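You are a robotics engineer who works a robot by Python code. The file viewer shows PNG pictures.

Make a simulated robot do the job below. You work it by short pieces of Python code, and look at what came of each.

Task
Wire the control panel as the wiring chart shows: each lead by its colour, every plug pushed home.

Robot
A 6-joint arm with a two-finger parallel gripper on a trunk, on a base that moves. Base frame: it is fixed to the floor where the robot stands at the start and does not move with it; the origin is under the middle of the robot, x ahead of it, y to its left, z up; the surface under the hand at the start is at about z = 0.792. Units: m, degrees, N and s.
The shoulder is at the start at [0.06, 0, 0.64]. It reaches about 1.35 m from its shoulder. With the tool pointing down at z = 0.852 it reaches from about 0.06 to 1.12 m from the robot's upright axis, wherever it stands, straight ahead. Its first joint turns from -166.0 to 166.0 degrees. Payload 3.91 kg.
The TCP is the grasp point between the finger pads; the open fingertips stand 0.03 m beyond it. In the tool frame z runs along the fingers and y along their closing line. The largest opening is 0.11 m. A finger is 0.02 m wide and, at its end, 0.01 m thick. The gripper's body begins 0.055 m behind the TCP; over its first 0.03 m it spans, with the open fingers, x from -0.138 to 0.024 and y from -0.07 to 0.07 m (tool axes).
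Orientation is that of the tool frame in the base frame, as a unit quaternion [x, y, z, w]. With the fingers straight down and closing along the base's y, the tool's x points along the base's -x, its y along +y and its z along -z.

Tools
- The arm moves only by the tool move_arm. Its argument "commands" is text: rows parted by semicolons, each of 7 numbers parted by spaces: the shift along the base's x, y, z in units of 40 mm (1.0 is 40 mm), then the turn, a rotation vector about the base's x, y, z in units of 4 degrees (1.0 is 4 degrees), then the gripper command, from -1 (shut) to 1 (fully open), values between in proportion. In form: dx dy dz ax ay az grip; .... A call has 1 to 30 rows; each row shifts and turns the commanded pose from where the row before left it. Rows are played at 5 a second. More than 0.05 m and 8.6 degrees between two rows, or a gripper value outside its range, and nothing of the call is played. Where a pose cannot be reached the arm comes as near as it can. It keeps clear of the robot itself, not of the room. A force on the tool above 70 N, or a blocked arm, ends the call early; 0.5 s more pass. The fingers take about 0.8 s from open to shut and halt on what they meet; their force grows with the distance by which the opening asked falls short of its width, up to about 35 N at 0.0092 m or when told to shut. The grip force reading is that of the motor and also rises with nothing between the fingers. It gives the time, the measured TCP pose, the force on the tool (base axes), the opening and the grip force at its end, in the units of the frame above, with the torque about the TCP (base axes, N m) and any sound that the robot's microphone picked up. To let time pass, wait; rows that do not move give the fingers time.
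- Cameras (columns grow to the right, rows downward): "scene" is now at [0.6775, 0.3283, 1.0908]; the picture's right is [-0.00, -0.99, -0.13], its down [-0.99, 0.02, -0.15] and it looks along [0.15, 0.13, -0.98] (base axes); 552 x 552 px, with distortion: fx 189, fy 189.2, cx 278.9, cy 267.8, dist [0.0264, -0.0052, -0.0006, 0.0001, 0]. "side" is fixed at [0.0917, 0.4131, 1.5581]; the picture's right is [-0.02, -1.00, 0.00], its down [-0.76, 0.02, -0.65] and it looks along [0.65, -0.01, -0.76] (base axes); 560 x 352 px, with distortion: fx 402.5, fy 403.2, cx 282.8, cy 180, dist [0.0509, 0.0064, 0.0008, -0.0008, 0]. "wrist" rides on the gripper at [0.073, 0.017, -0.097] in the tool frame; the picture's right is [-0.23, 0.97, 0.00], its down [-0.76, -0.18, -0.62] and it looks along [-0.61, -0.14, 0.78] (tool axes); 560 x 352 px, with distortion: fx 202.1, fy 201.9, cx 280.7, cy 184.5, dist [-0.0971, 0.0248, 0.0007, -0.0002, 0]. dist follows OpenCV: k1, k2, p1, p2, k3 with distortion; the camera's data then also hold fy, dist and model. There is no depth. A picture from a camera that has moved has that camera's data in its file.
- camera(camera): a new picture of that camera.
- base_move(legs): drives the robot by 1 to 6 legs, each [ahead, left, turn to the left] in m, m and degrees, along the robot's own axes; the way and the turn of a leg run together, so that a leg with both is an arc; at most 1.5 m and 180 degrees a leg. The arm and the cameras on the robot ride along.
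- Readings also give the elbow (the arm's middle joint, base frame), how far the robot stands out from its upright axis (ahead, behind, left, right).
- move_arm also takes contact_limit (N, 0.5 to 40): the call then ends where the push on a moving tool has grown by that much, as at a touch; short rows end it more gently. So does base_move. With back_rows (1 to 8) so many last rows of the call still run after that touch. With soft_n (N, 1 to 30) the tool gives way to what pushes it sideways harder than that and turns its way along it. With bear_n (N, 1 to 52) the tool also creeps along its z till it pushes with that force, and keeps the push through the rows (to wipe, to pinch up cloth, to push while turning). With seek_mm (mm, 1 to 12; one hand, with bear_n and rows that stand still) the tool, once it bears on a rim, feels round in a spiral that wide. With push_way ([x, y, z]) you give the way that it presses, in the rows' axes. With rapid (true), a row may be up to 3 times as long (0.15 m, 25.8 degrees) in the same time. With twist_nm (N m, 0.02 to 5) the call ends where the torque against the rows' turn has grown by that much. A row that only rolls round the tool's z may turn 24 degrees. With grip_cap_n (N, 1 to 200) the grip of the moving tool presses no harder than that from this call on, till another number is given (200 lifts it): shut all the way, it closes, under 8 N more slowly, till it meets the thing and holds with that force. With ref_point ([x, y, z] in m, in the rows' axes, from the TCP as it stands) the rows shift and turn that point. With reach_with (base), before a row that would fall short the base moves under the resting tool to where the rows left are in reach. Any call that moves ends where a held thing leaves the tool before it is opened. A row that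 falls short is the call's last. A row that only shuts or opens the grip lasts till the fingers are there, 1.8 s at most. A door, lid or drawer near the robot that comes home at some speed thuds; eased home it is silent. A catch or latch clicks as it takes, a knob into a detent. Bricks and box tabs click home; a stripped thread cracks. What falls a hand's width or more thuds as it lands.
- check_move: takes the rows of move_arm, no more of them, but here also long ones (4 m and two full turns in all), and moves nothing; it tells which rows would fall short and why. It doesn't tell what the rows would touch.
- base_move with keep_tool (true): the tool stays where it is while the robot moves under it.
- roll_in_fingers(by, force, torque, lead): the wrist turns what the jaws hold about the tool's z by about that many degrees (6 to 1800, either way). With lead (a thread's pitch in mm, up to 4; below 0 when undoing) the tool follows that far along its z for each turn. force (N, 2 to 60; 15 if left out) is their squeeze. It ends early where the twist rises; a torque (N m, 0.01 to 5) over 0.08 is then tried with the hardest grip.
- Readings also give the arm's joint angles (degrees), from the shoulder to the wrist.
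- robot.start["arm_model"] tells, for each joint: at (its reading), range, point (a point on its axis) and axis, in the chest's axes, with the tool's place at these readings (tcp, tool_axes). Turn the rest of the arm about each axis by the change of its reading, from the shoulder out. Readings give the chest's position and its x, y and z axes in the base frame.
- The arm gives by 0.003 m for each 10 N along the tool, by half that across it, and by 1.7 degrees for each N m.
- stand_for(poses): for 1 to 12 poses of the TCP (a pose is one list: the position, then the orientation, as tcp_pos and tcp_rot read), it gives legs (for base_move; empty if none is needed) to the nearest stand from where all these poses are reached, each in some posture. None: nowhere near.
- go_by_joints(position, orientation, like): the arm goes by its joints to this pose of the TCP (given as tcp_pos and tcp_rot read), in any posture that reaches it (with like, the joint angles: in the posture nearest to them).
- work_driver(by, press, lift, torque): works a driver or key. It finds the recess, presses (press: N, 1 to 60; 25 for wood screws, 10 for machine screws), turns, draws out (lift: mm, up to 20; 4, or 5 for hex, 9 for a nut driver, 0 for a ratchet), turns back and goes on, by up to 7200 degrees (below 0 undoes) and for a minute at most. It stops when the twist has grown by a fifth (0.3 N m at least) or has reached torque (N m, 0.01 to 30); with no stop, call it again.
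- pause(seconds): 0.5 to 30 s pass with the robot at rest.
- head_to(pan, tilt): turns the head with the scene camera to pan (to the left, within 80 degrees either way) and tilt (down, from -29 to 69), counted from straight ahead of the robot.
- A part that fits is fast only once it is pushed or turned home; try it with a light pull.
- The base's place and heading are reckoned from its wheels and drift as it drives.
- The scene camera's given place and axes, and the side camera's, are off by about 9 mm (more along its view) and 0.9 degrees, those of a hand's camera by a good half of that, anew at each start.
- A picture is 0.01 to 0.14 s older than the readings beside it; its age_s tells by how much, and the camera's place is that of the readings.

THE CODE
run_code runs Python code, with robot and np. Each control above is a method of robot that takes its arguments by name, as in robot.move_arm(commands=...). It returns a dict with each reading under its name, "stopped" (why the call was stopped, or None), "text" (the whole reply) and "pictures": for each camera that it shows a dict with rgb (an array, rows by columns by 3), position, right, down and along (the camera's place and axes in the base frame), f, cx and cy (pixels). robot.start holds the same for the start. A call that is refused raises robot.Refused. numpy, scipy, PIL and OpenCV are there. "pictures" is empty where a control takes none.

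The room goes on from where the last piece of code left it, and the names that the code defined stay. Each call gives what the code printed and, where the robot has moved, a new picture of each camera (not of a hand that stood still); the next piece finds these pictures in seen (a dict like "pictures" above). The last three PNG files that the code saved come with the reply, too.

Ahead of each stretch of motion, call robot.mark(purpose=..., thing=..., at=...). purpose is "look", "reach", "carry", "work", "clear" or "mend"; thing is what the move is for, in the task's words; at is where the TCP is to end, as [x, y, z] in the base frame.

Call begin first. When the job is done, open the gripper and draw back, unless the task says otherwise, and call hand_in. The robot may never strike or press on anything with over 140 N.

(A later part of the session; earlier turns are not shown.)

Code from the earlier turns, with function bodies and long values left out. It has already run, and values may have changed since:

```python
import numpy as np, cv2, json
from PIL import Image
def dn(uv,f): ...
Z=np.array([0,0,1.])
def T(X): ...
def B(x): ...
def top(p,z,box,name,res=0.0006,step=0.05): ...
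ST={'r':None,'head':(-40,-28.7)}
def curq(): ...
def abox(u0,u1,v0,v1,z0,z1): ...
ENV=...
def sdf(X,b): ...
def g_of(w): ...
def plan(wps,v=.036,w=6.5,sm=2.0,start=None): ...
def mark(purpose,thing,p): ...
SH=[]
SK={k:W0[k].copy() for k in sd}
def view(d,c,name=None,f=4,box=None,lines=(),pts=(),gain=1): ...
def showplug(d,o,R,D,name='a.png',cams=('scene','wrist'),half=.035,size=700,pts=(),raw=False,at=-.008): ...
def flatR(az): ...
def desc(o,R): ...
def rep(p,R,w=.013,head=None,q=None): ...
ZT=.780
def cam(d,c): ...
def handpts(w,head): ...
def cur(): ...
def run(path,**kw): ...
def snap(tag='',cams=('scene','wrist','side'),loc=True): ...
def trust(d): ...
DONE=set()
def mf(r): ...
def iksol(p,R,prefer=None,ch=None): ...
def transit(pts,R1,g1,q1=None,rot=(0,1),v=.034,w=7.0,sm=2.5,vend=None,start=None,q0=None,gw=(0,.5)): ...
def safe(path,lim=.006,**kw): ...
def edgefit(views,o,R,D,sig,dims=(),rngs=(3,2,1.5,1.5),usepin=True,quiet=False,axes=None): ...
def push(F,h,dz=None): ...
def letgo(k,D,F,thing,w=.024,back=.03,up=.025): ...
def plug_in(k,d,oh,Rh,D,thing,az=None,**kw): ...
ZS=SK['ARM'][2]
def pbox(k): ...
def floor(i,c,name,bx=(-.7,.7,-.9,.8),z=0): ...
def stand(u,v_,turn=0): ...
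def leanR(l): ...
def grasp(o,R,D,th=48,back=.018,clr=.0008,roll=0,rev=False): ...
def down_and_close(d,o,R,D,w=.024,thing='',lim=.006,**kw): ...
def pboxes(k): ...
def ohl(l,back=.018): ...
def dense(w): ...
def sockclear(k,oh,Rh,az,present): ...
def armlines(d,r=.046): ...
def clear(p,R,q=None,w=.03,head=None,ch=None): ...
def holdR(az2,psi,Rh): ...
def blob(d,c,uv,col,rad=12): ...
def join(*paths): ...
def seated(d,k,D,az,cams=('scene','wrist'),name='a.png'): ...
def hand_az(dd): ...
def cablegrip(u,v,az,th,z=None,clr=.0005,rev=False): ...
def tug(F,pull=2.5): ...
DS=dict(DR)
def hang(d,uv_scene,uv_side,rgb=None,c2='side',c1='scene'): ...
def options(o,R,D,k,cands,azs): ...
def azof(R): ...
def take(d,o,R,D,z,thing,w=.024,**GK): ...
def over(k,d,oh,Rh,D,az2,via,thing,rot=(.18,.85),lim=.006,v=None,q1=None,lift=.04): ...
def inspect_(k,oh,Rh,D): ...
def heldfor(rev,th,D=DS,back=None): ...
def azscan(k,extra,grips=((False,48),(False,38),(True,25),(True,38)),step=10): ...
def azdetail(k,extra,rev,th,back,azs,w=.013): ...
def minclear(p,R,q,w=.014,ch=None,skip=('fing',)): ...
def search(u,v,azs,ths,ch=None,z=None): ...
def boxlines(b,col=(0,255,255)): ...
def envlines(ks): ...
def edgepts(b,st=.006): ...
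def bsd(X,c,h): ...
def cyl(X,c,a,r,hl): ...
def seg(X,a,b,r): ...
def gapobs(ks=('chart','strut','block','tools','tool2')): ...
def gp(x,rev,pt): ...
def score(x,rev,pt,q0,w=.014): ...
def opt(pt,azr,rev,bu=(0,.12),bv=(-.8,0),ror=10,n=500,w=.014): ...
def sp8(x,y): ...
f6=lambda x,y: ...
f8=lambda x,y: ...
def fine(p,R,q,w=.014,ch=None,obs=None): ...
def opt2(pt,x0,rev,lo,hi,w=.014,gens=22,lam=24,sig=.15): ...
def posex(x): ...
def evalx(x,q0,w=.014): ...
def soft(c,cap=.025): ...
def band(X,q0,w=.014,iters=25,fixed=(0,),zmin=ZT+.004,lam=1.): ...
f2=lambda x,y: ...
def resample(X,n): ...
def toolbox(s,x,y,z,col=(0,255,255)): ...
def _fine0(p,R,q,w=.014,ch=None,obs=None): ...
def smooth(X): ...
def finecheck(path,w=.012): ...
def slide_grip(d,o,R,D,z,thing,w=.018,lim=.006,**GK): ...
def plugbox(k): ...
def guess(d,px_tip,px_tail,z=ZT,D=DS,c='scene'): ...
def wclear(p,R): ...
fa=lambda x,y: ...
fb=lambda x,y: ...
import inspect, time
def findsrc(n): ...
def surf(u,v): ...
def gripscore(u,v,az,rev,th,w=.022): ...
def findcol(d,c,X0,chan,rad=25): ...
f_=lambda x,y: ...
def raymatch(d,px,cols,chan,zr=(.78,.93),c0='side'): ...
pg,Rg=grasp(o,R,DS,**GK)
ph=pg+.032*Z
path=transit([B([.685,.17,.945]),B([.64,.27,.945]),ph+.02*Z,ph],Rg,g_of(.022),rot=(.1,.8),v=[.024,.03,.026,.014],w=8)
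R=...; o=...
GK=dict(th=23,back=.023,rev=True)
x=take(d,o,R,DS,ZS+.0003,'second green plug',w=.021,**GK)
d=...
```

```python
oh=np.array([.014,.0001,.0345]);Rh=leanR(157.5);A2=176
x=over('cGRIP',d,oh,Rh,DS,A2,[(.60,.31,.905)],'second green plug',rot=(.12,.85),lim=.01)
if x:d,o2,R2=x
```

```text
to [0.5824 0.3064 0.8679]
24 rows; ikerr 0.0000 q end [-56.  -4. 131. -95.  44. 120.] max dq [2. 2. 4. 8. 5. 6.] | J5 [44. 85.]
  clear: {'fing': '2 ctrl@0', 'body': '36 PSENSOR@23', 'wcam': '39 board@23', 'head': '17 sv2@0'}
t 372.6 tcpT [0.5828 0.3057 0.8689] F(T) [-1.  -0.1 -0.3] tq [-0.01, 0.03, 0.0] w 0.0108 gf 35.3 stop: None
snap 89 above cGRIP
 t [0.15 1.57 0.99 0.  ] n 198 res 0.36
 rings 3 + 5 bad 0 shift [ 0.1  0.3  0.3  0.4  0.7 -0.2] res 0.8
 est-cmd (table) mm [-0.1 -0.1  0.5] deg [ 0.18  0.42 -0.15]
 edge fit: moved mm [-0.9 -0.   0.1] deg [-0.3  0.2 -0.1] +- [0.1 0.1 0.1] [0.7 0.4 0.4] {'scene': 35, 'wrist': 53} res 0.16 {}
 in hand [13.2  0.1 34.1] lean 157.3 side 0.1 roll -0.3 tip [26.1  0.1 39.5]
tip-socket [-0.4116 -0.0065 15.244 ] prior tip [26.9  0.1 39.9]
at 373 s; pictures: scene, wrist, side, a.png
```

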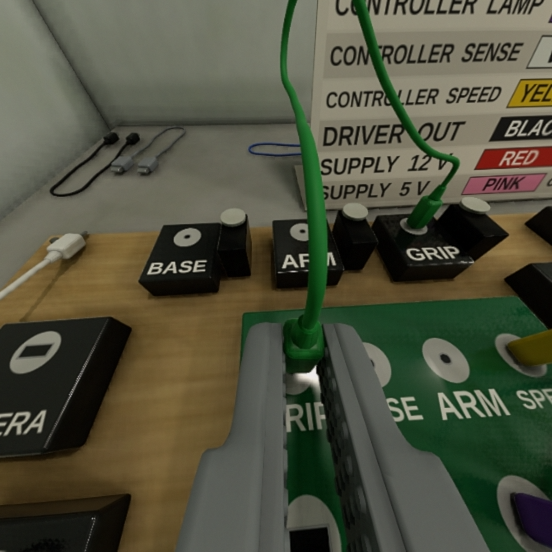

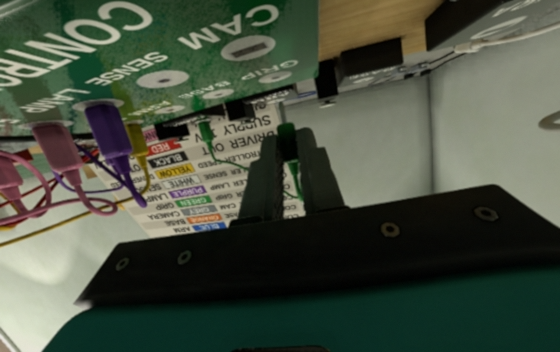

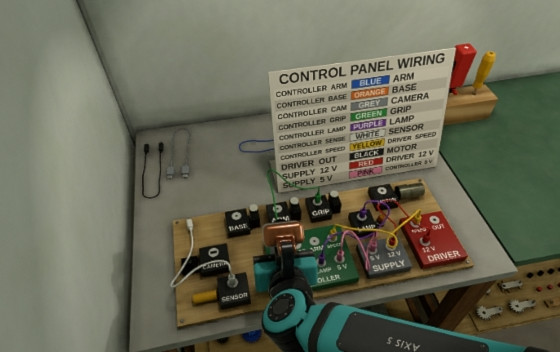

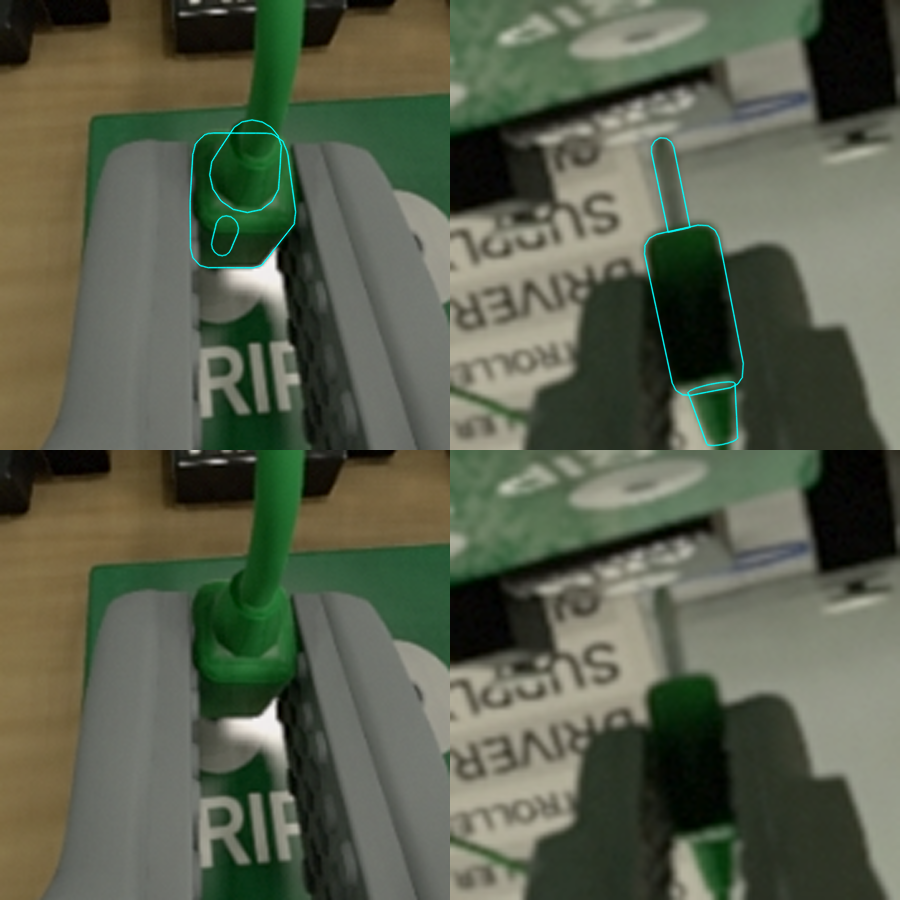

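```python
Rh=leanR(157.4);oh=np.array([.0264,.0001,.0396])-Rh[:,0]*DS['Lp']
r=plug_in('cGRIP', d, oh, Rh, DS, 'green plug in controller GRIP',az=A2,w=.021,back=.03,up=.03)
print(DONE);d=SH[-1]
if r:seated(d,'cGRIP',DS,A2);view(d,'side','b.png',f=8,box=(230,140,370,280),gain=1.3)
```

```text
shift [  0.2   0.1 -29.1]
t 374.5 tcpT [0.581  0.307  0.8516] F(T) [-0.  -0.7  1.9] tq [-0.02, -0.06, -0.02] w 0.0108 gf 34.5 stop: None
    mean force: [-0.23, -0.35, 1.88]
   F [-0.3 -0.3  1.9] front h 12.4 []
t 376.6 tcpT [0.5812 0.3064 0.8384] F(T) [-0.9  1.1 15.2] tq [0.01, -0.29, 0.02] w 0.0108 gf 35.5 stop: None
    mean force: [0.04, 0.07, 14.32]
    heard: snap
   F [ 0.1  0.1 14.3] front h -0.5 ['heard: snap']
t 377.7 tcpT [0.5815 0.3065 0.8387] F(T) [-1.6 -1.9  2.1] tq [-0.06, -0.05, -0.04] w 0.0108 gf 34.8 stop: None
    mean force: [-1.96, -1.89, 3.15]
   pull [-2.3 -1.5  3.2] rose 0.3 []
t 378.6 tcpT [0.5817 0.3064 0.8389] F(T) [-0.2  1.  -6.2] tq [0.0, 0.09, 0.05] w 0.0108 gf 35.2 stop: None
    mean force: [0.2, 0.68, -3.48]
   pull [ 0.3  0.6 -3.5] rose 0.2 []
t 379.5 tcpT [0.5821 0.3072 0.8404] F(T) [0.5 0.7 0.2] tq [0.04, -0.02, -0.03] w 0.0207 gf 0.1 stop: None
t 380.8 tcpT [0.5554 0.3097 0.8807] F(T) [ 0.   0.7 -0.2] tq [-0.01, -0.01, -0.01] w 0.0207 gf 0.0 stop: None
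snap 90 left cGRIP
 t [ 0.43  1.5   1.1  -0.24] n 198 res 0.28
 rings 4 + 5 bad 0 shift [ 0.5 -0.3  0.4  0.9 -0.3 -0.8] res 0.4
 est-cmd (table) mm [1.  0.5 0.2] deg [ 0.07 -0.38 -0.09]
{'GRIP', 'cLAMP', 'd12V', 'cGRIP', 'c5V', 'cSPEED', 'SENSOR', 's12V', 'dSPEED', 's5V', 'LAMP'}
 edge fit: moved mm [-0.8  0.1  0.1] deg [ 2.8  0.6 -0.7] +- [0.2 0.1 0.2] [1.4 0.9 0.5] {'scene': 50, 'wrist': 64} res 0.18 {}
cGRIP front face over the socket, mm [-0.1 -0.1  0.8]
at 381 s; pictures: scene, wrist, side, a.png, b.png
```

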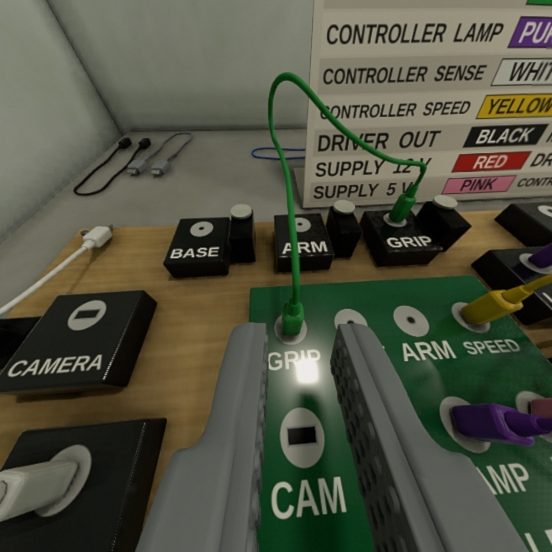

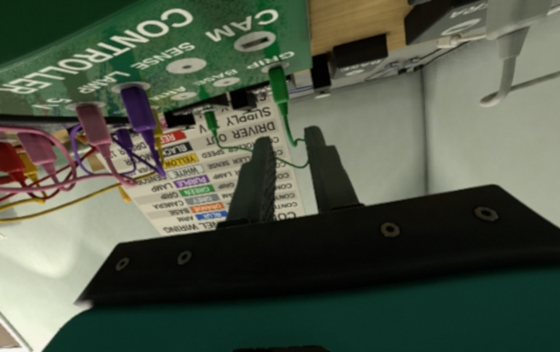

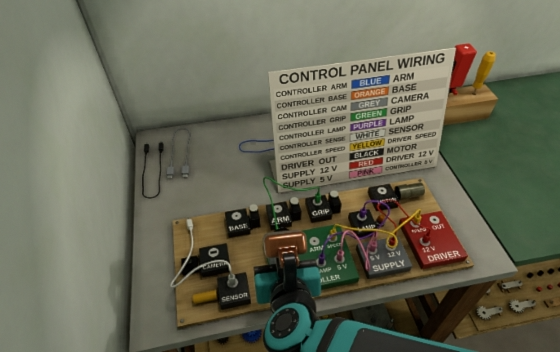

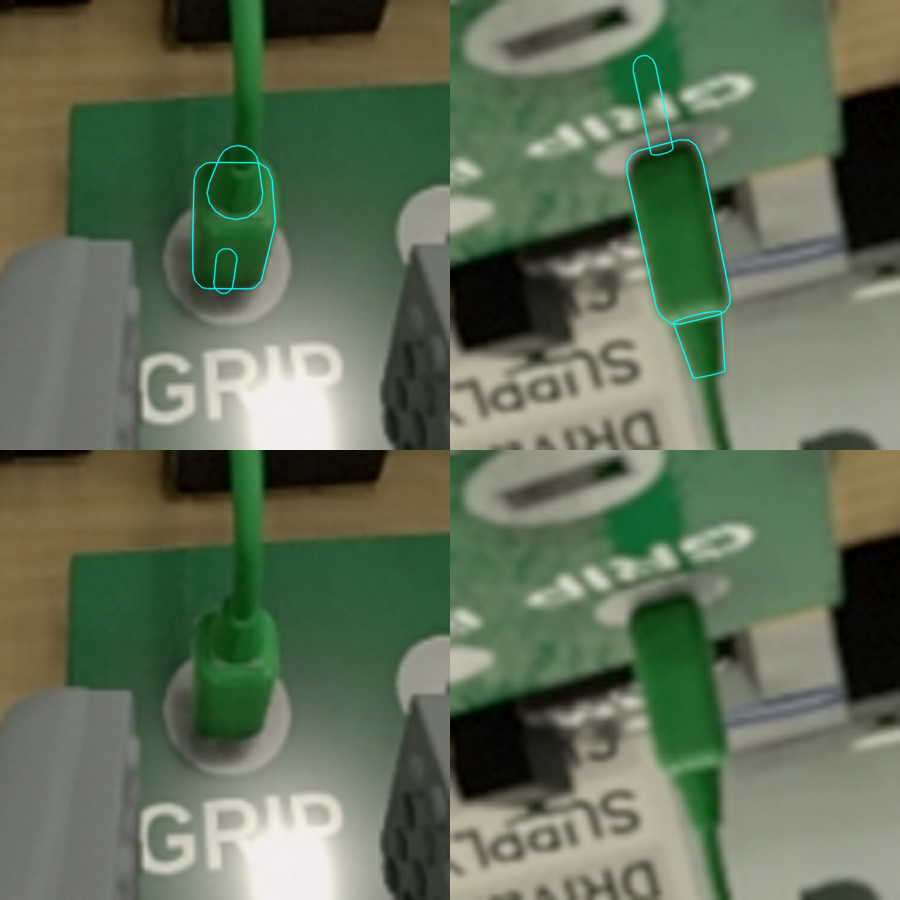

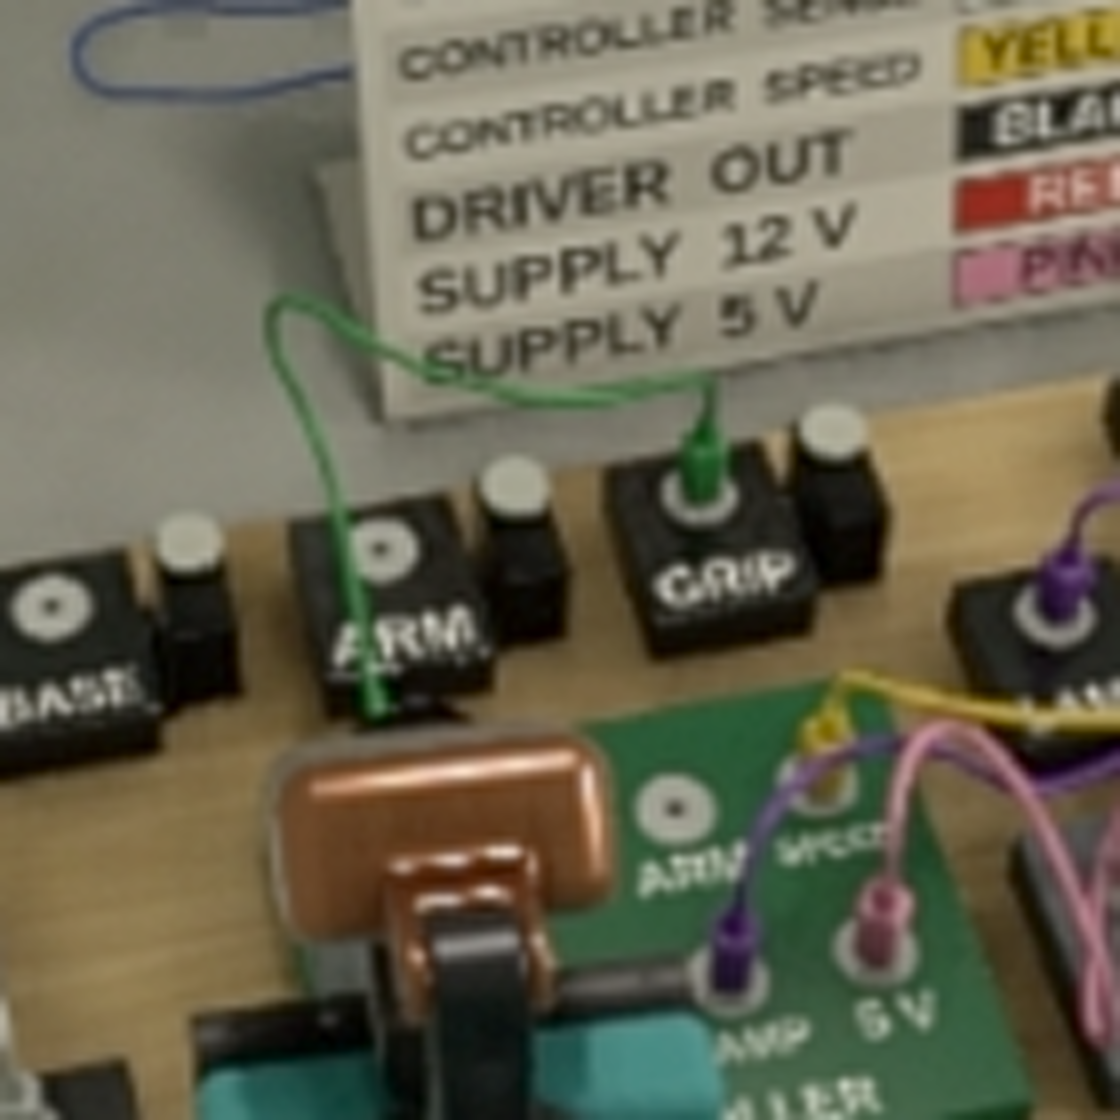

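```python
dd=SH[78]
a=top(cam(dd,'wrist'),ZT+.004,(.86,1.08,.08,.42),'a.png',res=.0004,step=.02)
b=top(cam(dd,'scene'),ZT+.002,(.86,1.08,.08,.42),'b.png',res=.0004,step=.02)
Image.fromarray(np.vstack([a,b])).save('a.png')
f_=lambda x,y:np.array([230,140])+dn((x,y),8)
GL=[]
for px in ((690,382),(570,400),(480,385),(400,355),(330,318),(278,302),(275,365),(320,450),(345,560),(365,660)):print(px,raymatch(d,f_(*px),('scene','wrist'),(-.5,1,-.5),zr=(.80,.96)))
```

```text
(690, 382) [([0.711, 0.196, 0.866], 0.4)]
(570, 400) [([0.705, 0.233, 0.876], 0.43)]
(480, 385) [([0.705, 0.258, 0.887], 0.42)]
(400, 355) [([0.709, 0.279, 0.901], 0.5)]
(330, 318) [([0.715, 0.297, 0.914], 0.52), ([0.79, 0.284, 0.826], 0.45), ([0.792, 0.284, 0.822], 0.44)]
(278, 302) [([0.729, 0.309, 0.907], 0.48), ([0.767, 0.303, 0.863], 0.34), ([0.771, 0.302, 0.859], 0.34)]
(275, 365) [([0.719, 0.312, 0.893], 0.32), ([0.724, 0.311, 0.887], 0.31), ([0.716, 0.312, 0.897], 0.29)]
(320, 450) [([0.667, 0.309, 0.921], 0.47), ([0.702, 0.303, 0.876], 0.4), ([0.759, 0.294, 0.802], 0.37)]
(345, 560) [([0.718, 0.294, 0.801], 0.68), ([0.711, 0.295, 0.812], 0.68), ([0.709, 0.296, 0.814], 0.67)]
(365, 660) [([0.681, 0.296, 0.804], 0.7), ([0.678, 0.296, 0.809], 0.69), ([0.675, 0.297, 0.813], 0.67)]
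at 381 s; pictures: b.png, a.png
```

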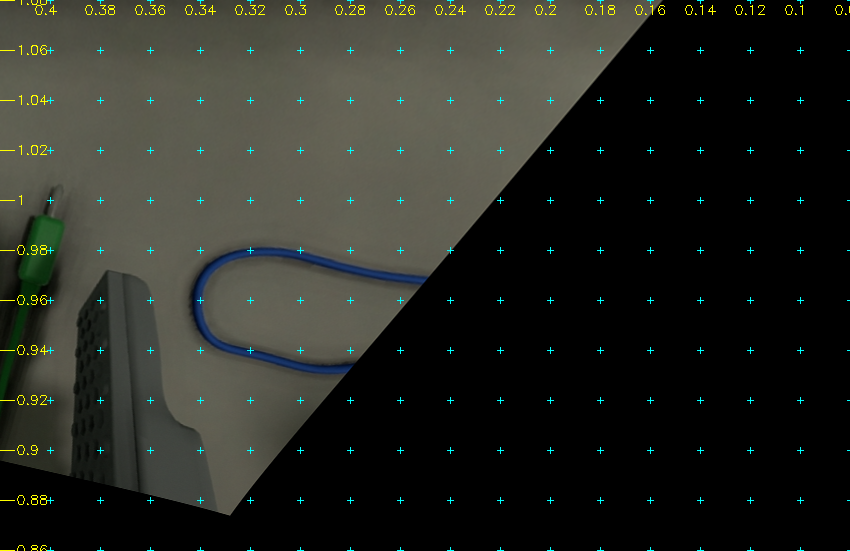

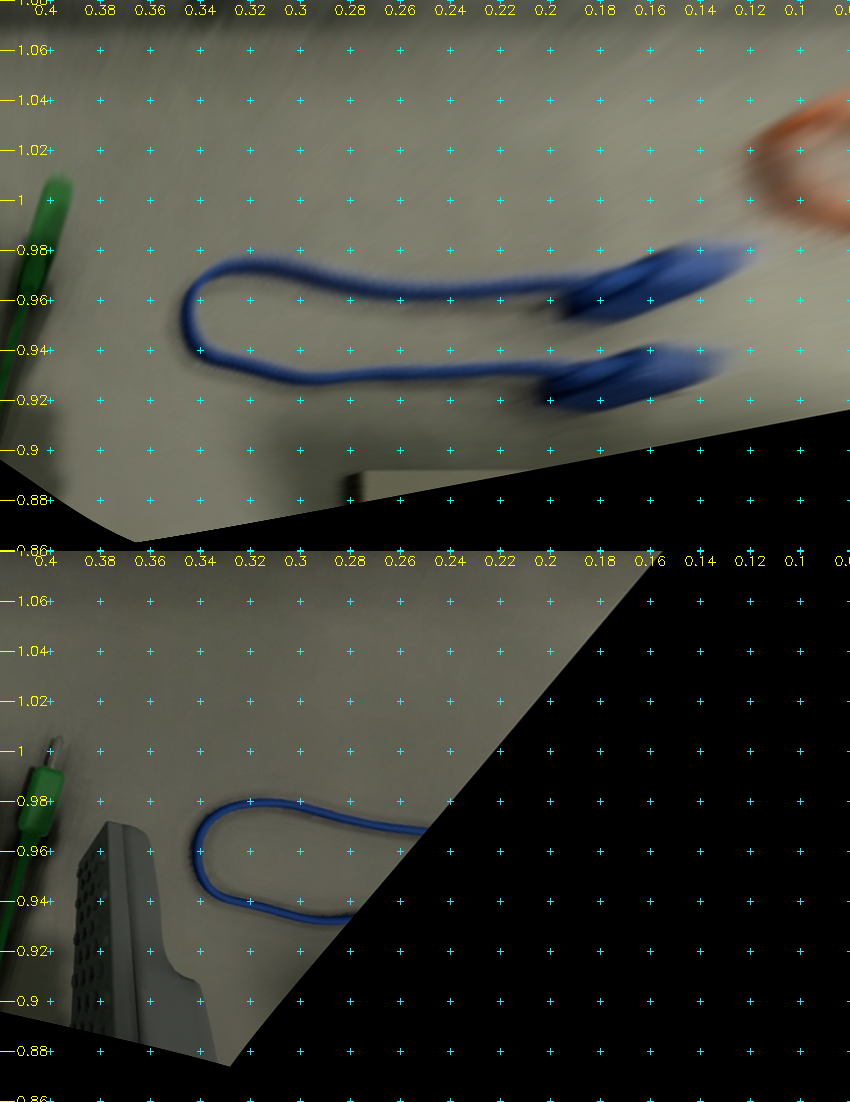

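```python
q0=np.array([-45,30,85,-80,80,60.])
for v in (.16,.18,.20,.22,.24):
  for az in (-98,-88,-78):
    for th in (48,52):
        pg,Rg=grasp(B([.964,v,ZT+.0057]),flatR(az),DS,th=th,back=.019);so=iksol(pg,Rg,q0)
        if not so:print(v,az,th,'no ik');continue
        c=clear(pg,Rg,so[0],.02);c.pop('fing');print(v,az,th,np.round(so[0]),{k:'%.0f %s'%(a*1000,b) for k,(a,b) in c.items() if a<.03})
```

```text
0.16 -98 48 [-32.  45.  58. -42. 102. 119.] {'wcam': '22 table', 'fore': '-27 chart'}
0.16 -98 52 [-33.  46.  57. -45. 103. 119.] {'wcam': '12 table', 'fore': '-21 chart'}
0.16 -88 48 [-33.  42.  64. -44.  93. 115.] {'wcam': '22 table', 'fore': '-16 chart'}
0.16 -88 52 [-34.  43.  64. -48.  95. 116.] {'wcam': '12 table', 'fore': '-9 chart'}
0.16 -78 48 [-33.  38.  70. -47.  85. 111.] {'body': '20 strut', 'wcam': '22 table', 'head': '28 strut', 'fore': '-9 chart'}
0.16 -78 52 [-34.  39.  71. -51.  86. 112.] {'body': '25 strut', 'wcam': '12 table', 'head': '28 strut', 'fore': '-1 chart'}
0.18 -98 48 [-33.  46.  56. -41. 103. 120.] {'wcam': '22 table', 'fore': '-13 chart'}
0.18 -98 52 [-34.  47.  55. -45. 105. 120.] {'wcam': '12 table', 'fore': '-5 chart'}
0.18 -88 48 [-34.  43.  63. -44.  95. 115.] {'wcam': '22 table', 'fore': '-1 chart'}
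0.18 -88 52 [-35.  43.  62. -48.  96. 116.] {'wcam': '12 table', 'fore': '7 chart'}
0.18 -78 48 [-35.  39.  69. -47.  86. 111.] {'wcam': '22 table', 'fore': '7 chart'}
0.18 -78 52 [-35.  40.  69. -50.  87. 112.] {'wcam': '12 table', 'fore': '15 chart'}
0.2 -98 48 [-34.  47.  54. -41. 104. 120.] {'wcam': '22 table', 'fore': '3 chart'}
0.2 -98 52 [-35.  48.  53. -44. 106. 120.] {'wcam': '12 table', 'fore': '9 chart'}
0.2 -88 48 [-35.  44.  61. -44.  96. 115.] {'wcam': '22 table', 'fore': '15 chart'}
0.2 -88 52 [-36.  44.  61. -47.  97. 116.] {'wcam': '12 table', 'fore': '22 chart'}
0.2 -78 48 [-36.  40.  67. -47.  87. 111.] {'wcam': '22 table', 'fore': '23 chart'}
0.2 -78 52 [-36.  41.  68. -50.  89. 112.] {'wcam': '12 table'}
0.22 -98 48 [-35.  49.  52. -41. 106. 120.] {'wcam': '22 table', 'fore': '17 chart'}
0.22 -98 52 [-36.  50.  51. -44. 108. 120.] {'wcam': '12 table', 'fore': '23 chart'}
0.22 -88 48 [-36.  45.  59. -44.  97. 116.] {'wcam': '22 table', 'fore': '30 chart'}
0.22 -88 52 [-37.  45.  59. -47.  99. 116.] {'wcam': '12 table'}
0.22 -78 48 [-37.  41.  66. -46.  89. 111.] {'wcam': '22 table'}
0.22 -78 52 [-37.  42.  66. -50.  90. 112.] {'wcam': '12 table'}
0.24 -98 48 [-36.  50.  50. -41. 107. 120.] {'wcam': '22 table'}
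0.24 -98 52 [-37.  51.  49. -44. 109. 120.] {'wcam': '12 table'}
0.24 -88 48 [-37.  46.  57. -43.  98. 116.] {'wcam': '22 table'}
0.24 -88 52 [-38.  47.  57. -47. 100. 116.] {'wcam': '12 table'}
0.24 -78 48 [-38.  42.  64. -46.  90. 111.] {'wcam': '22 table'}
0.24 -78 52 [-38.  43.  64. -49.  91. 112.] {'wcam': '12 table'}
at 381 s; pictures: none, as the robot has not moved
```

```python
ENV['PARM']=plugbox('ARM')
def gs2(u,v,az,th=50,rev=False,w=.022):
    z=surf(u,v);pg,Rg=grasp(B([u,v,z+.0057]),flatR(az),DS,th=th,back=.022 if rev else .019,rev=rev)
    c=clear(pg,Rg,None,w);c.pop('fing');m=min(v_[0] for v_ in c.values())
    if m<.003:return m
    so=iksol(pg,Rg,np.array([-40,25,90,40,50,0.]))
    if not so:return -1
    c=clear(pg,Rg,so[0],w);c.pop('fing');return min(v_[0] for v_ in c.values())
t0=time.time()
for ang in (20,30,40,50,60,70):
    for dist in (.21,.235,.26):
        u,v=T(SK['ARM'])[:2]+dist*np.array([np.cos(np.radians(ang)),np.sin(np.radians(ang))])
        print(ang,dist,'(%.3f,%.3f)'%(u,v),' '.join('%d:%.0f'%(az,max(gs2(u,v,az),-.009)*1000) for az in range(ang-30,ang+31,15)))
print(time.time()-t0)
del ENV['PARM']
azscan('ARM',[],grips=((False,48),(False,52)));azscan('cARM',['ARM'],grips=((False,48),(False,52),(True,32),(True,38)))
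```

```text
20 0.21 (0.908,0.357) -10:-3 5:-9 20:-3 35:-9 50:-9
20 0.235 (0.932,0.365) -10:13 5:9 20:7 35:-9 50:-9
20 0.26 (0.955,0.374) -10:17 5:17 20:5 35:-9 50:-9
30 0.21 (0.893,0.390) 0:-9 15:-9 30:-4 45:-9 60:-9
30 0.235 (0.914,0.403) 0:5 15:-2 30:8 45:-9 60:-9
30 0.26 (0.936,0.415) 0:12 15:13 30:15 45:-9 60:-9
40 0.21 (0.872,0.420) 10:-9 25:-9 40:-9 55:-2 70:-9
40 0.235 (0.891,0.436) 10:4 25:-9 40:5 55:-9 70:-9
40 0.26 (0.910,0.452) 10:5 25:1 40:14 55:-9 70:-9
50 0.21 (0.846,0.446) 20:-9 35:-9 50:-9 65:1 80:-9
50 0.235 (0.862,0.465) 20:4 35:-9 50:-6 65:-9 80:-9
50 0.26 (0.878,0.484) 20:5 35:-9 50:7 65:-9 80:-9
60 0.21 (0.816,0.467) 30:-7 45:-9 60:-9 75:1 90:-9
60 0.235 (0.828,0.489) 30:-1 45:-9 60:-9 75:-2 90:-9
60 0.26 (0.841,0.510) 30:5 45:-9 60:-7 75:6 90:-9
70 0.21 (0.783,0.482) 40:4 55:-9 70:-9 85:3 100:-9
70 0.235 (0.791,0.506) 40:-9 55:-9 70:-9 85:8 100:-9
70 0.26 (0.800,0.529) 40:-6 55:-9 70:-9 85:13 100:10
7.684797286987305
  ARM +  nor 48 40:4 50:4 60:5 70:7 80:9 90:9 100:9 110:8 120:5 130:4 140:4
  ARM +  nor 52 40:6 50:6 60:7 70:9 80:12 90:15 100:12 110:9 120:7 130:6 140:6
  cARM + ARM nor 48 -180:5 80:6 90:7 100:6 110:9 120:9 130:6
  cARM + ARM nor 52 -180:8 -170:5 80:5 90:6 100:5 110:13 120:9 130:7 140:4 150:4 160:4 170:6
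  cARM + ARM rev 32 30:12 40:6 130:6
  cARM + ARM rev 38 30:12 40:9 70:4 80:10 90:10 100:10 110:7 120:9 130:6
at 381 s; pictures: none, as the robot has not moved
```

```python
SOFT={'gloop':abox(.625,.735,.19,.315,.85,.92),'wloop':abox(.56,.66,.41,.58,.80,.878)}
def softcheck(path,keys=None):
    out={}
    for i,(p,R,g) in enumerate(path):
        for nm,(P,r_) in handpts(max((g+1)*.055,.012),ST['head']).items():
            X=T(p+P@R.T)
            for k,b in SOFT.items():
                dd=float(sdf(X,b).min()-r_)
                if k not in out or dd<out[k][0]:out[k]=(dd,nm,i)
    print('  soft:',{k:'%.0f %s@%d'%(a*1000,b,c) for k,(a,b,c) in out.items()})
d=SH[-1];trust(d);pg,Rg=cablegrip(.9665,.237,-86,49);ph=pg-.022*Rg[:,2]+.02*Z
so=iksol(ph,Rg);print(np.round(so[0]),np.round(curq()))
path=transit([B([.55,.32,.95]),B([.66,.38,1.0]),B([.80,.40,.99]),B([.93,.35,.90]),ph],Rg,g_of(.018),rot=(0.1,.8),v=[.028,.036,.038,.036,.024])
softcheck(path);print(T(ph));ok=safe(path,.012)
if ok:
    mark('reach','blue lead',pg);r=run(path+[path[-1]]);d=snap('above blue cable')
    a=top(cam(d,'wrist'),ZT+.002,(.90,1.03,.13,.35),'a.png',res=.00025,step=.01)
    b=top(cam(d,'scene'),ZT+.002,(.90,1.03,.13,.35),'b.png',res=.00025,step=.01);Image.fromarray(np.vstack([a,b])).save('b.png')
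```

```text
[-37.  45.  56. -45.  99. 112.] [-59.  -7. 132. -92.  47. 118.]
  soft: {'gloop': '33 fing@4', 'wloop': '65 wcam@6'}
[0.9642 0.2696 0.8422]
22 rows; ikerr 0.0000 q end [-37.  45.  56. -45.  99. 112.] max dq [2. 5. 7. 3. 5. 3.] | J5 [ 46. 104.]
  clear: {'fing': '25 PcGRIP@0', 'wrist': '26 wallL@11', 'fore': '40 wallL@11'}
t 385.5 tcpT [0.9633 0.2696 0.8408] F(T) [-0.  -0.1 -0.8] tq [-0.02, 0.0, 0.01] w 0.0189 gf 0.0 stop: None
snap 91 above blue cable
 t [ 1.03 -0.16  0.14 -0.19] n 151 res 0.28
 no rings
 est-cmd (table) mm [-0.3  0.2 -1.7] deg [-0.21  0.24  0.12]
at 385 s; pictures: scene, wrist, side, a.png, b.png
```

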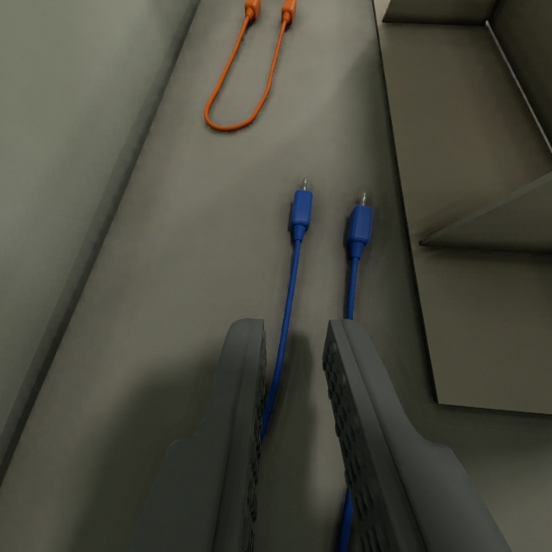

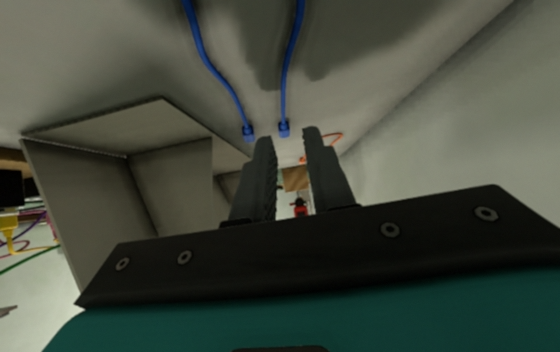

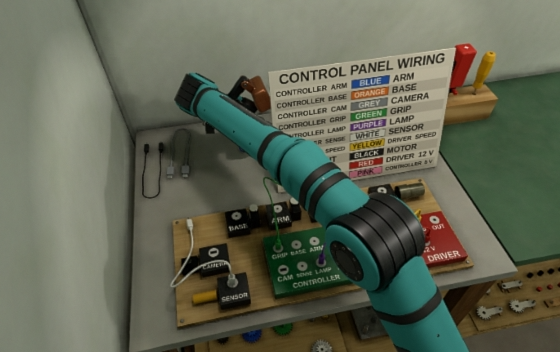

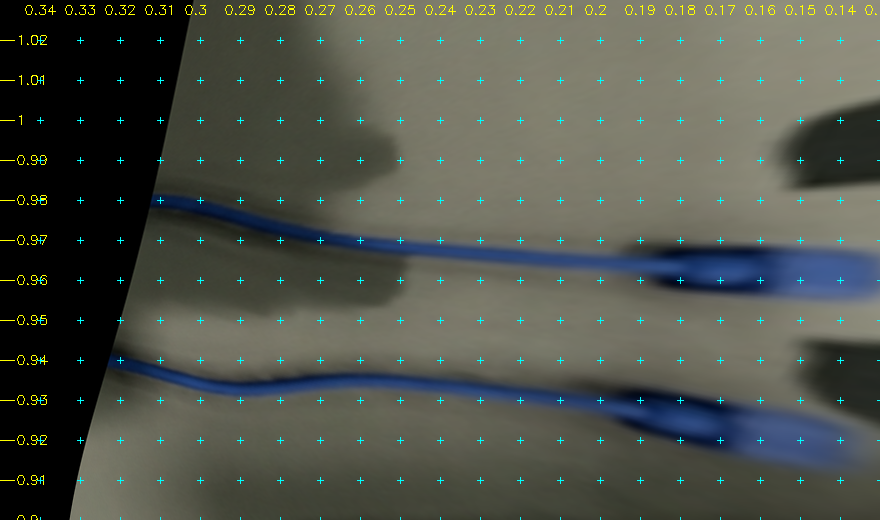

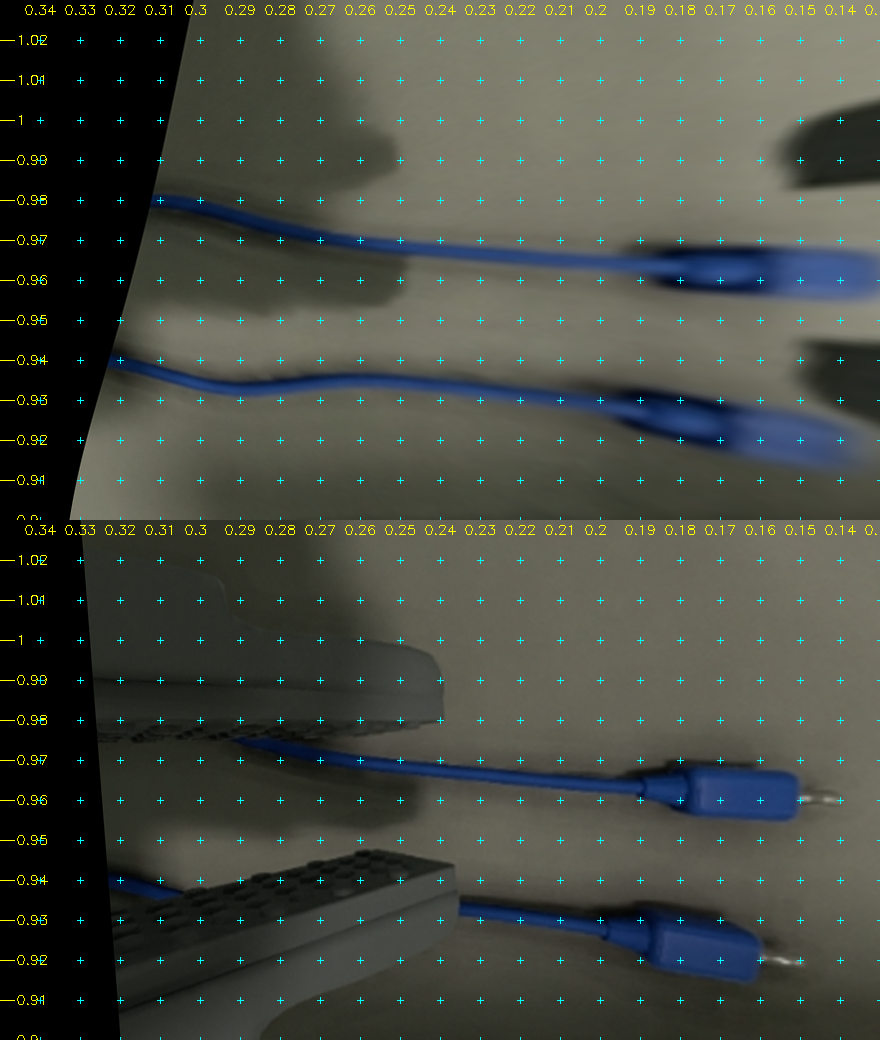

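```python
ob1,Rb1,_=edgefit([(d,'scene'),(d,'wrist')],B([.9605,.153,ZT+.0057]),flatR(-94),DS,[.003,.003,.0005,.05,.02,.1],rngs=(4,3,2,1.5));desc(ob1,Rb1)
ob2,Rb2,_=edgefit([(d,'scene'),(d,'wrist')],B([.922,.162,ZT+.0057]),flatR(-99),DS,[.003,.003,.0005,.05,.02,.1],rngs=(4,3,2,1.5));desc(ob2,Rb2)
trust(d);pg,Rg=cablegrip(.9668,.237,-88,49,clr=-.0005);w=.015
path=plan([(pg-.008*Rg[:,2]+.008*Z,Rg,g_of(w),.02),(pg,Rg,g_of(w),.006)],sm=1.5)
if safe(path,.012):
    mark('reach','blue lead',pg);r=run(path+[(pg,Rg,g_of(w)),(pg,Rg,-1),(pg,Rg,-1)]);print(mf(r))
    if .0008<r['grip_width']<.005:
        p2=pg+B([-.002,.068,.0014]);path=plan([(pg+B([0,.008,.0014]),Rg,-1,.01),(p2,Rg,-1,.014)],sm=1.5)
        if safe(path,.012):
            mark('work','blue lead',p2);r=run(path+[path[-1],(p2,Rg,g_of(.02))]);d=snap('blue drawn')
            top(cam(d,'scene'),ZT+.0055,(.90,1.03,.13,.35),'b.png',res=.00025,step=.01)
```

```text
edge fit: moved mm [-4.8  0.9 -0.2] deg [4.6 0.9 0.4] +- [0.4 0.1 0.4] [2.  1.  0.5] {'scene': 86, 'wrist': 25} res 0.20 {}
 plug front [0.9617 0.1577 0.7855] az -93.5 pitch -0.9 roll 4.6
 edge fit: moved mm [-4.5  0.9 -0.2] deg [ 3.2  1.1 -0.9] +- [0.3 0.2 0.3] [1.8 0.9 0.5] {'scene': 92, 'wrist': 22} res 0.16 {}
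 plug front [0.9236 0.1663 0.7855] az -99.8 pitch -1.2 roll 3.2
6 rows; ikerr 0.0000 q end [-36.  45.  59. -44.  97. 116.] max dq [0. 0. 1. 0. 0. 1.] | J5 [97. 99.]
  clear: {'fing': '-0 table@5', 'body': '45 table@5', 'wcam': '18 table@5', 'fore': '29 chart@5'}
t 387.6 tcpT [0.9674 0.2535 0.8079] F(T) [-0.2  0.2 -0.1] tq [-0.01, 0.03, 0.0] w 0.0012 gf 35.6 stop: None
    mean force: [0.07, 0.1, -0.1]
[ 0.0882  0.0843 -0.1   ]
7 rows; ikerr 0.0000 q end [-40.  48.  52. -44. 102. 116.] max dq [1. 1. 1. 0. 1. 0.] | J5 [ 98. 102.]
  clear: {'fing': '0 table@0', 'body': '45 table@0', 'wcam': '19 table@0', 'fore': '31 chart@0'}
t 389.7 tcpT [0.9639 0.3216 0.8085] F(T) [-0.  -0.2 -0.6] tq [0.03, 0.02, -0.01] w 0.0202 gf 0.1 stop: None
    mean force: [0.03, 0.36, -0.1]
snap 92 blue drawn
 t [ 1.27 -0.26  0.27 -0.24] n 171 res 0.39
 no rings
 est-cmd (table) mm [0.1 0.7 0.6] deg [ 0.36 -0.12  0.04]
at 390 s; pictures: scene, wrist, side, b.png
```

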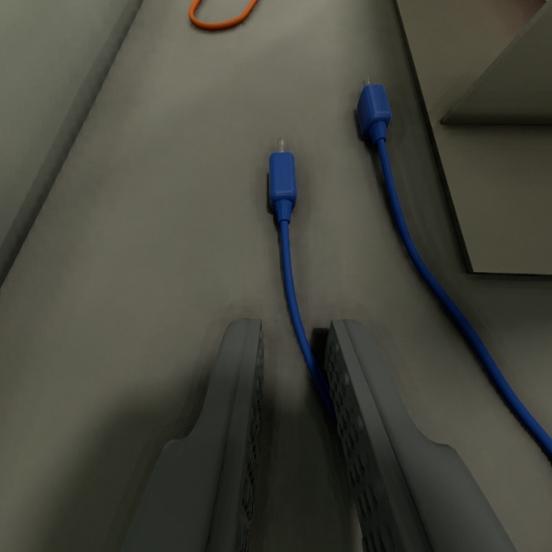

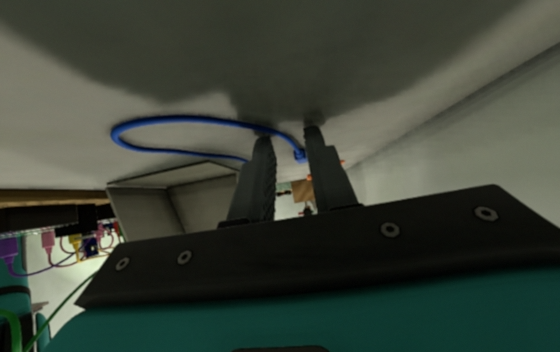

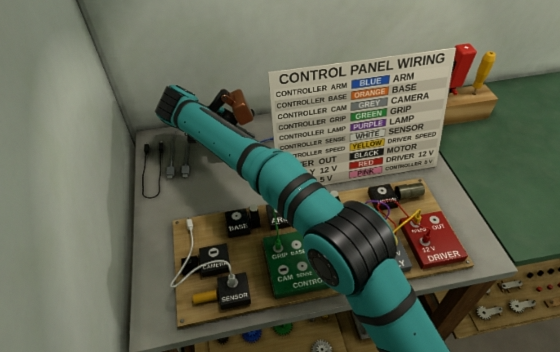

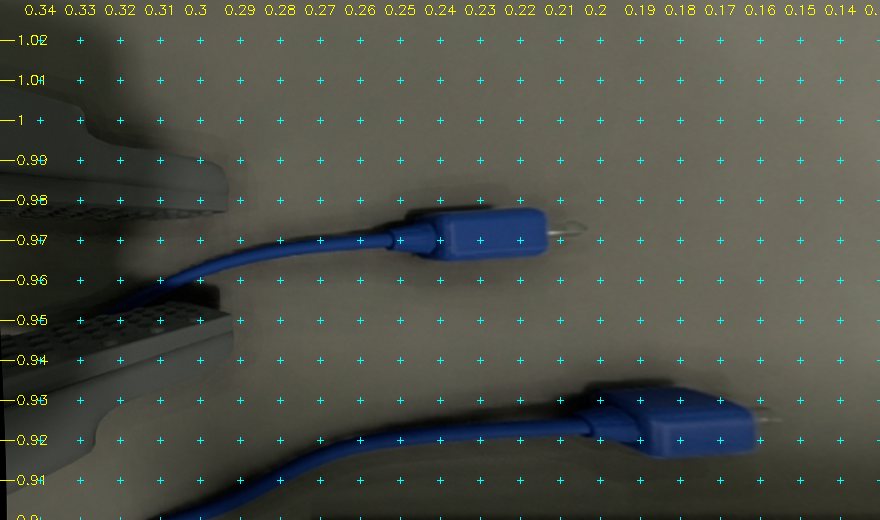

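```python
d=snap('blue drawn b')
o,R,_=edgefit([(d,'scene'),(d,'wrist')],B([.972,.2155,ZT+.0057]),flatR(-87),DS,[.003,.003,.0003,.05,.02,.1],rngs=(4,3,2,1.5));desc(o,R);showplug(d,o,R,DS,'b.png',size=450,raw=True)
GK=dict(th=50,back=.0195)
pg,Rg=grasp(o,flatR(azof(R)),DS,**GK);rep(pg,Rg,.021)
```

```text
snap 93 blue drawn b
 t [ 1.27 -0.02  0.33  0.  ] n 163 res 0.28
 no rings
 est-cmd (table) mm [0.1 0.6 0.5] deg [ 0.35 -0.11  0.03]
 edge fit: moved mm [-0.2  3.3 -0. ] deg [-0.3  0.7  3.9] +- [0.2 0.1 0.2] [1.3 0.7 0.3] {'scene': 111, 'wrist': 16} res 0.16 {}
 plug front [0.9753 0.2159 0.7857] az -83.1 pitch -0.7 roll -0.3
 q [-36.  44.  61. -47.  94. 113.] err 0.0000 {'fing': '1 table', 'body': '45 table', 'wcam': '17 table', 'head': '60 strut', 'fore': '32 chart'}
at 390 s; pictures: b.png
```

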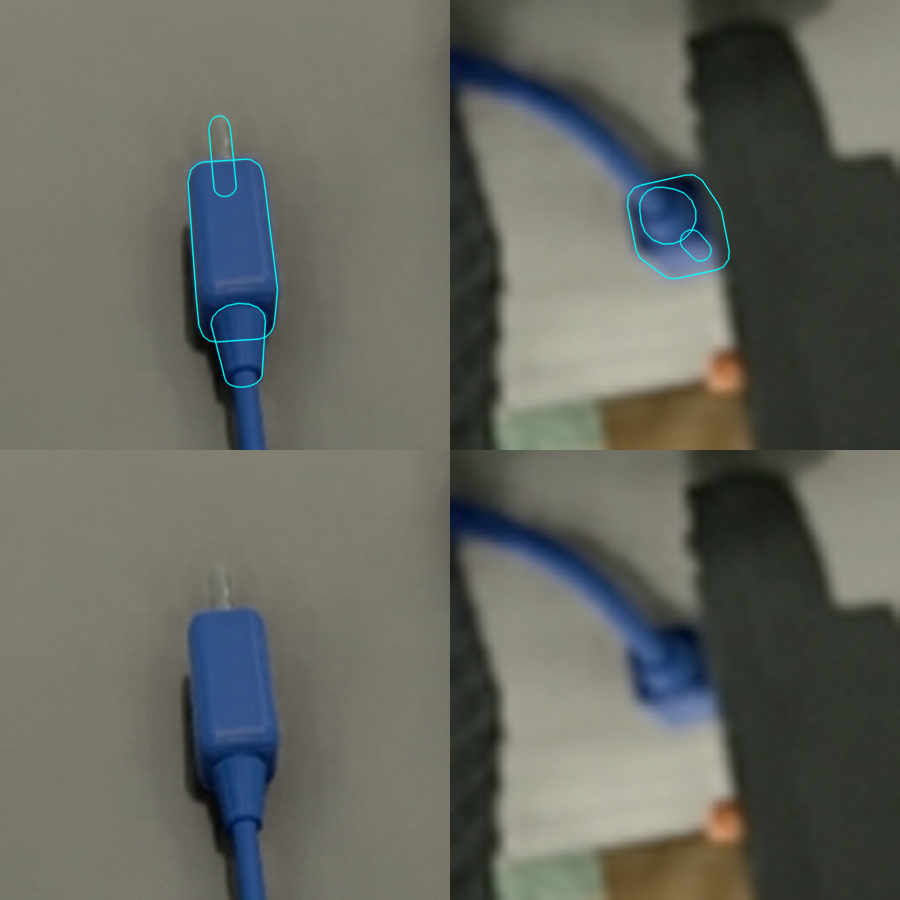

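```python
trust(d);w=.022;R=flatR(azof(R)+1.5);pg,Rg=grasp(o,R,DS,**GK);p1=pg-.008*R[:,0]+.001*Z
path=plan([(pg-.03*R[:,0]+.0015*Z,Rg,g_of(w),.016),(p1,Rg,g_of(w),.009)],sm=1.5)
if safe(path,.012):
    mark('reach','first blue plug',pg);r=run(path+[path[-1]]*2);d=snap('at blue 1')
    o,R,_=edgefit([(d,'scene'),(d,'wrist')],o,R,DS,[.004,.003,.0003,.05,.02,.1],rngs=(8,6,4,3,2,1.5));desc(o,R);showplug(d,o,R,DS,'b.png',size=450,raw=True)
```

```text
7 rows; ikerr 0.0000 q end [-37.  43.  62. -47.  93. 113.] max dq [1. 1. 3. 1. 3. 1.] | J5 [ 93. 101.]
  clear: {'fing': '1 table@0', 'body': '46 table@6', 'wcam': '18 table@6', 'fore': '40 chart@6'}
t 392.0 tcpT [0.9687 0.2591 0.8091] F(T) [ 0.3 -0.2  0.7] tq [0.0, -0.03, -0.01] w 0.0211 gf 0.1 stop: None
    mean force: [0.0, 0.12, 0.18]
snap 94 at blue 1
 t [ 1.17 -0.05  0.19 -0.18] n 163 res 0.46
 no rings
 est-cmd (table) mm [0.3 0.1 0.3] deg [-0.31  0.05 -0.04]
 edge fit: moved mm [ 0.2 -0.2 -0.3] deg [-1.6  0.9 -0.3] +- [0.1 0.1 0.1] [1.4 0.6 0.2] {'scene': 180, 'wrist': 38} res 0.25 {}
 plug front [0.975  0.2156 0.7854] az -81.9 pitch -0.9 roll -1.6
at 392 s; pictures: scene, wrist, side, b.png
```

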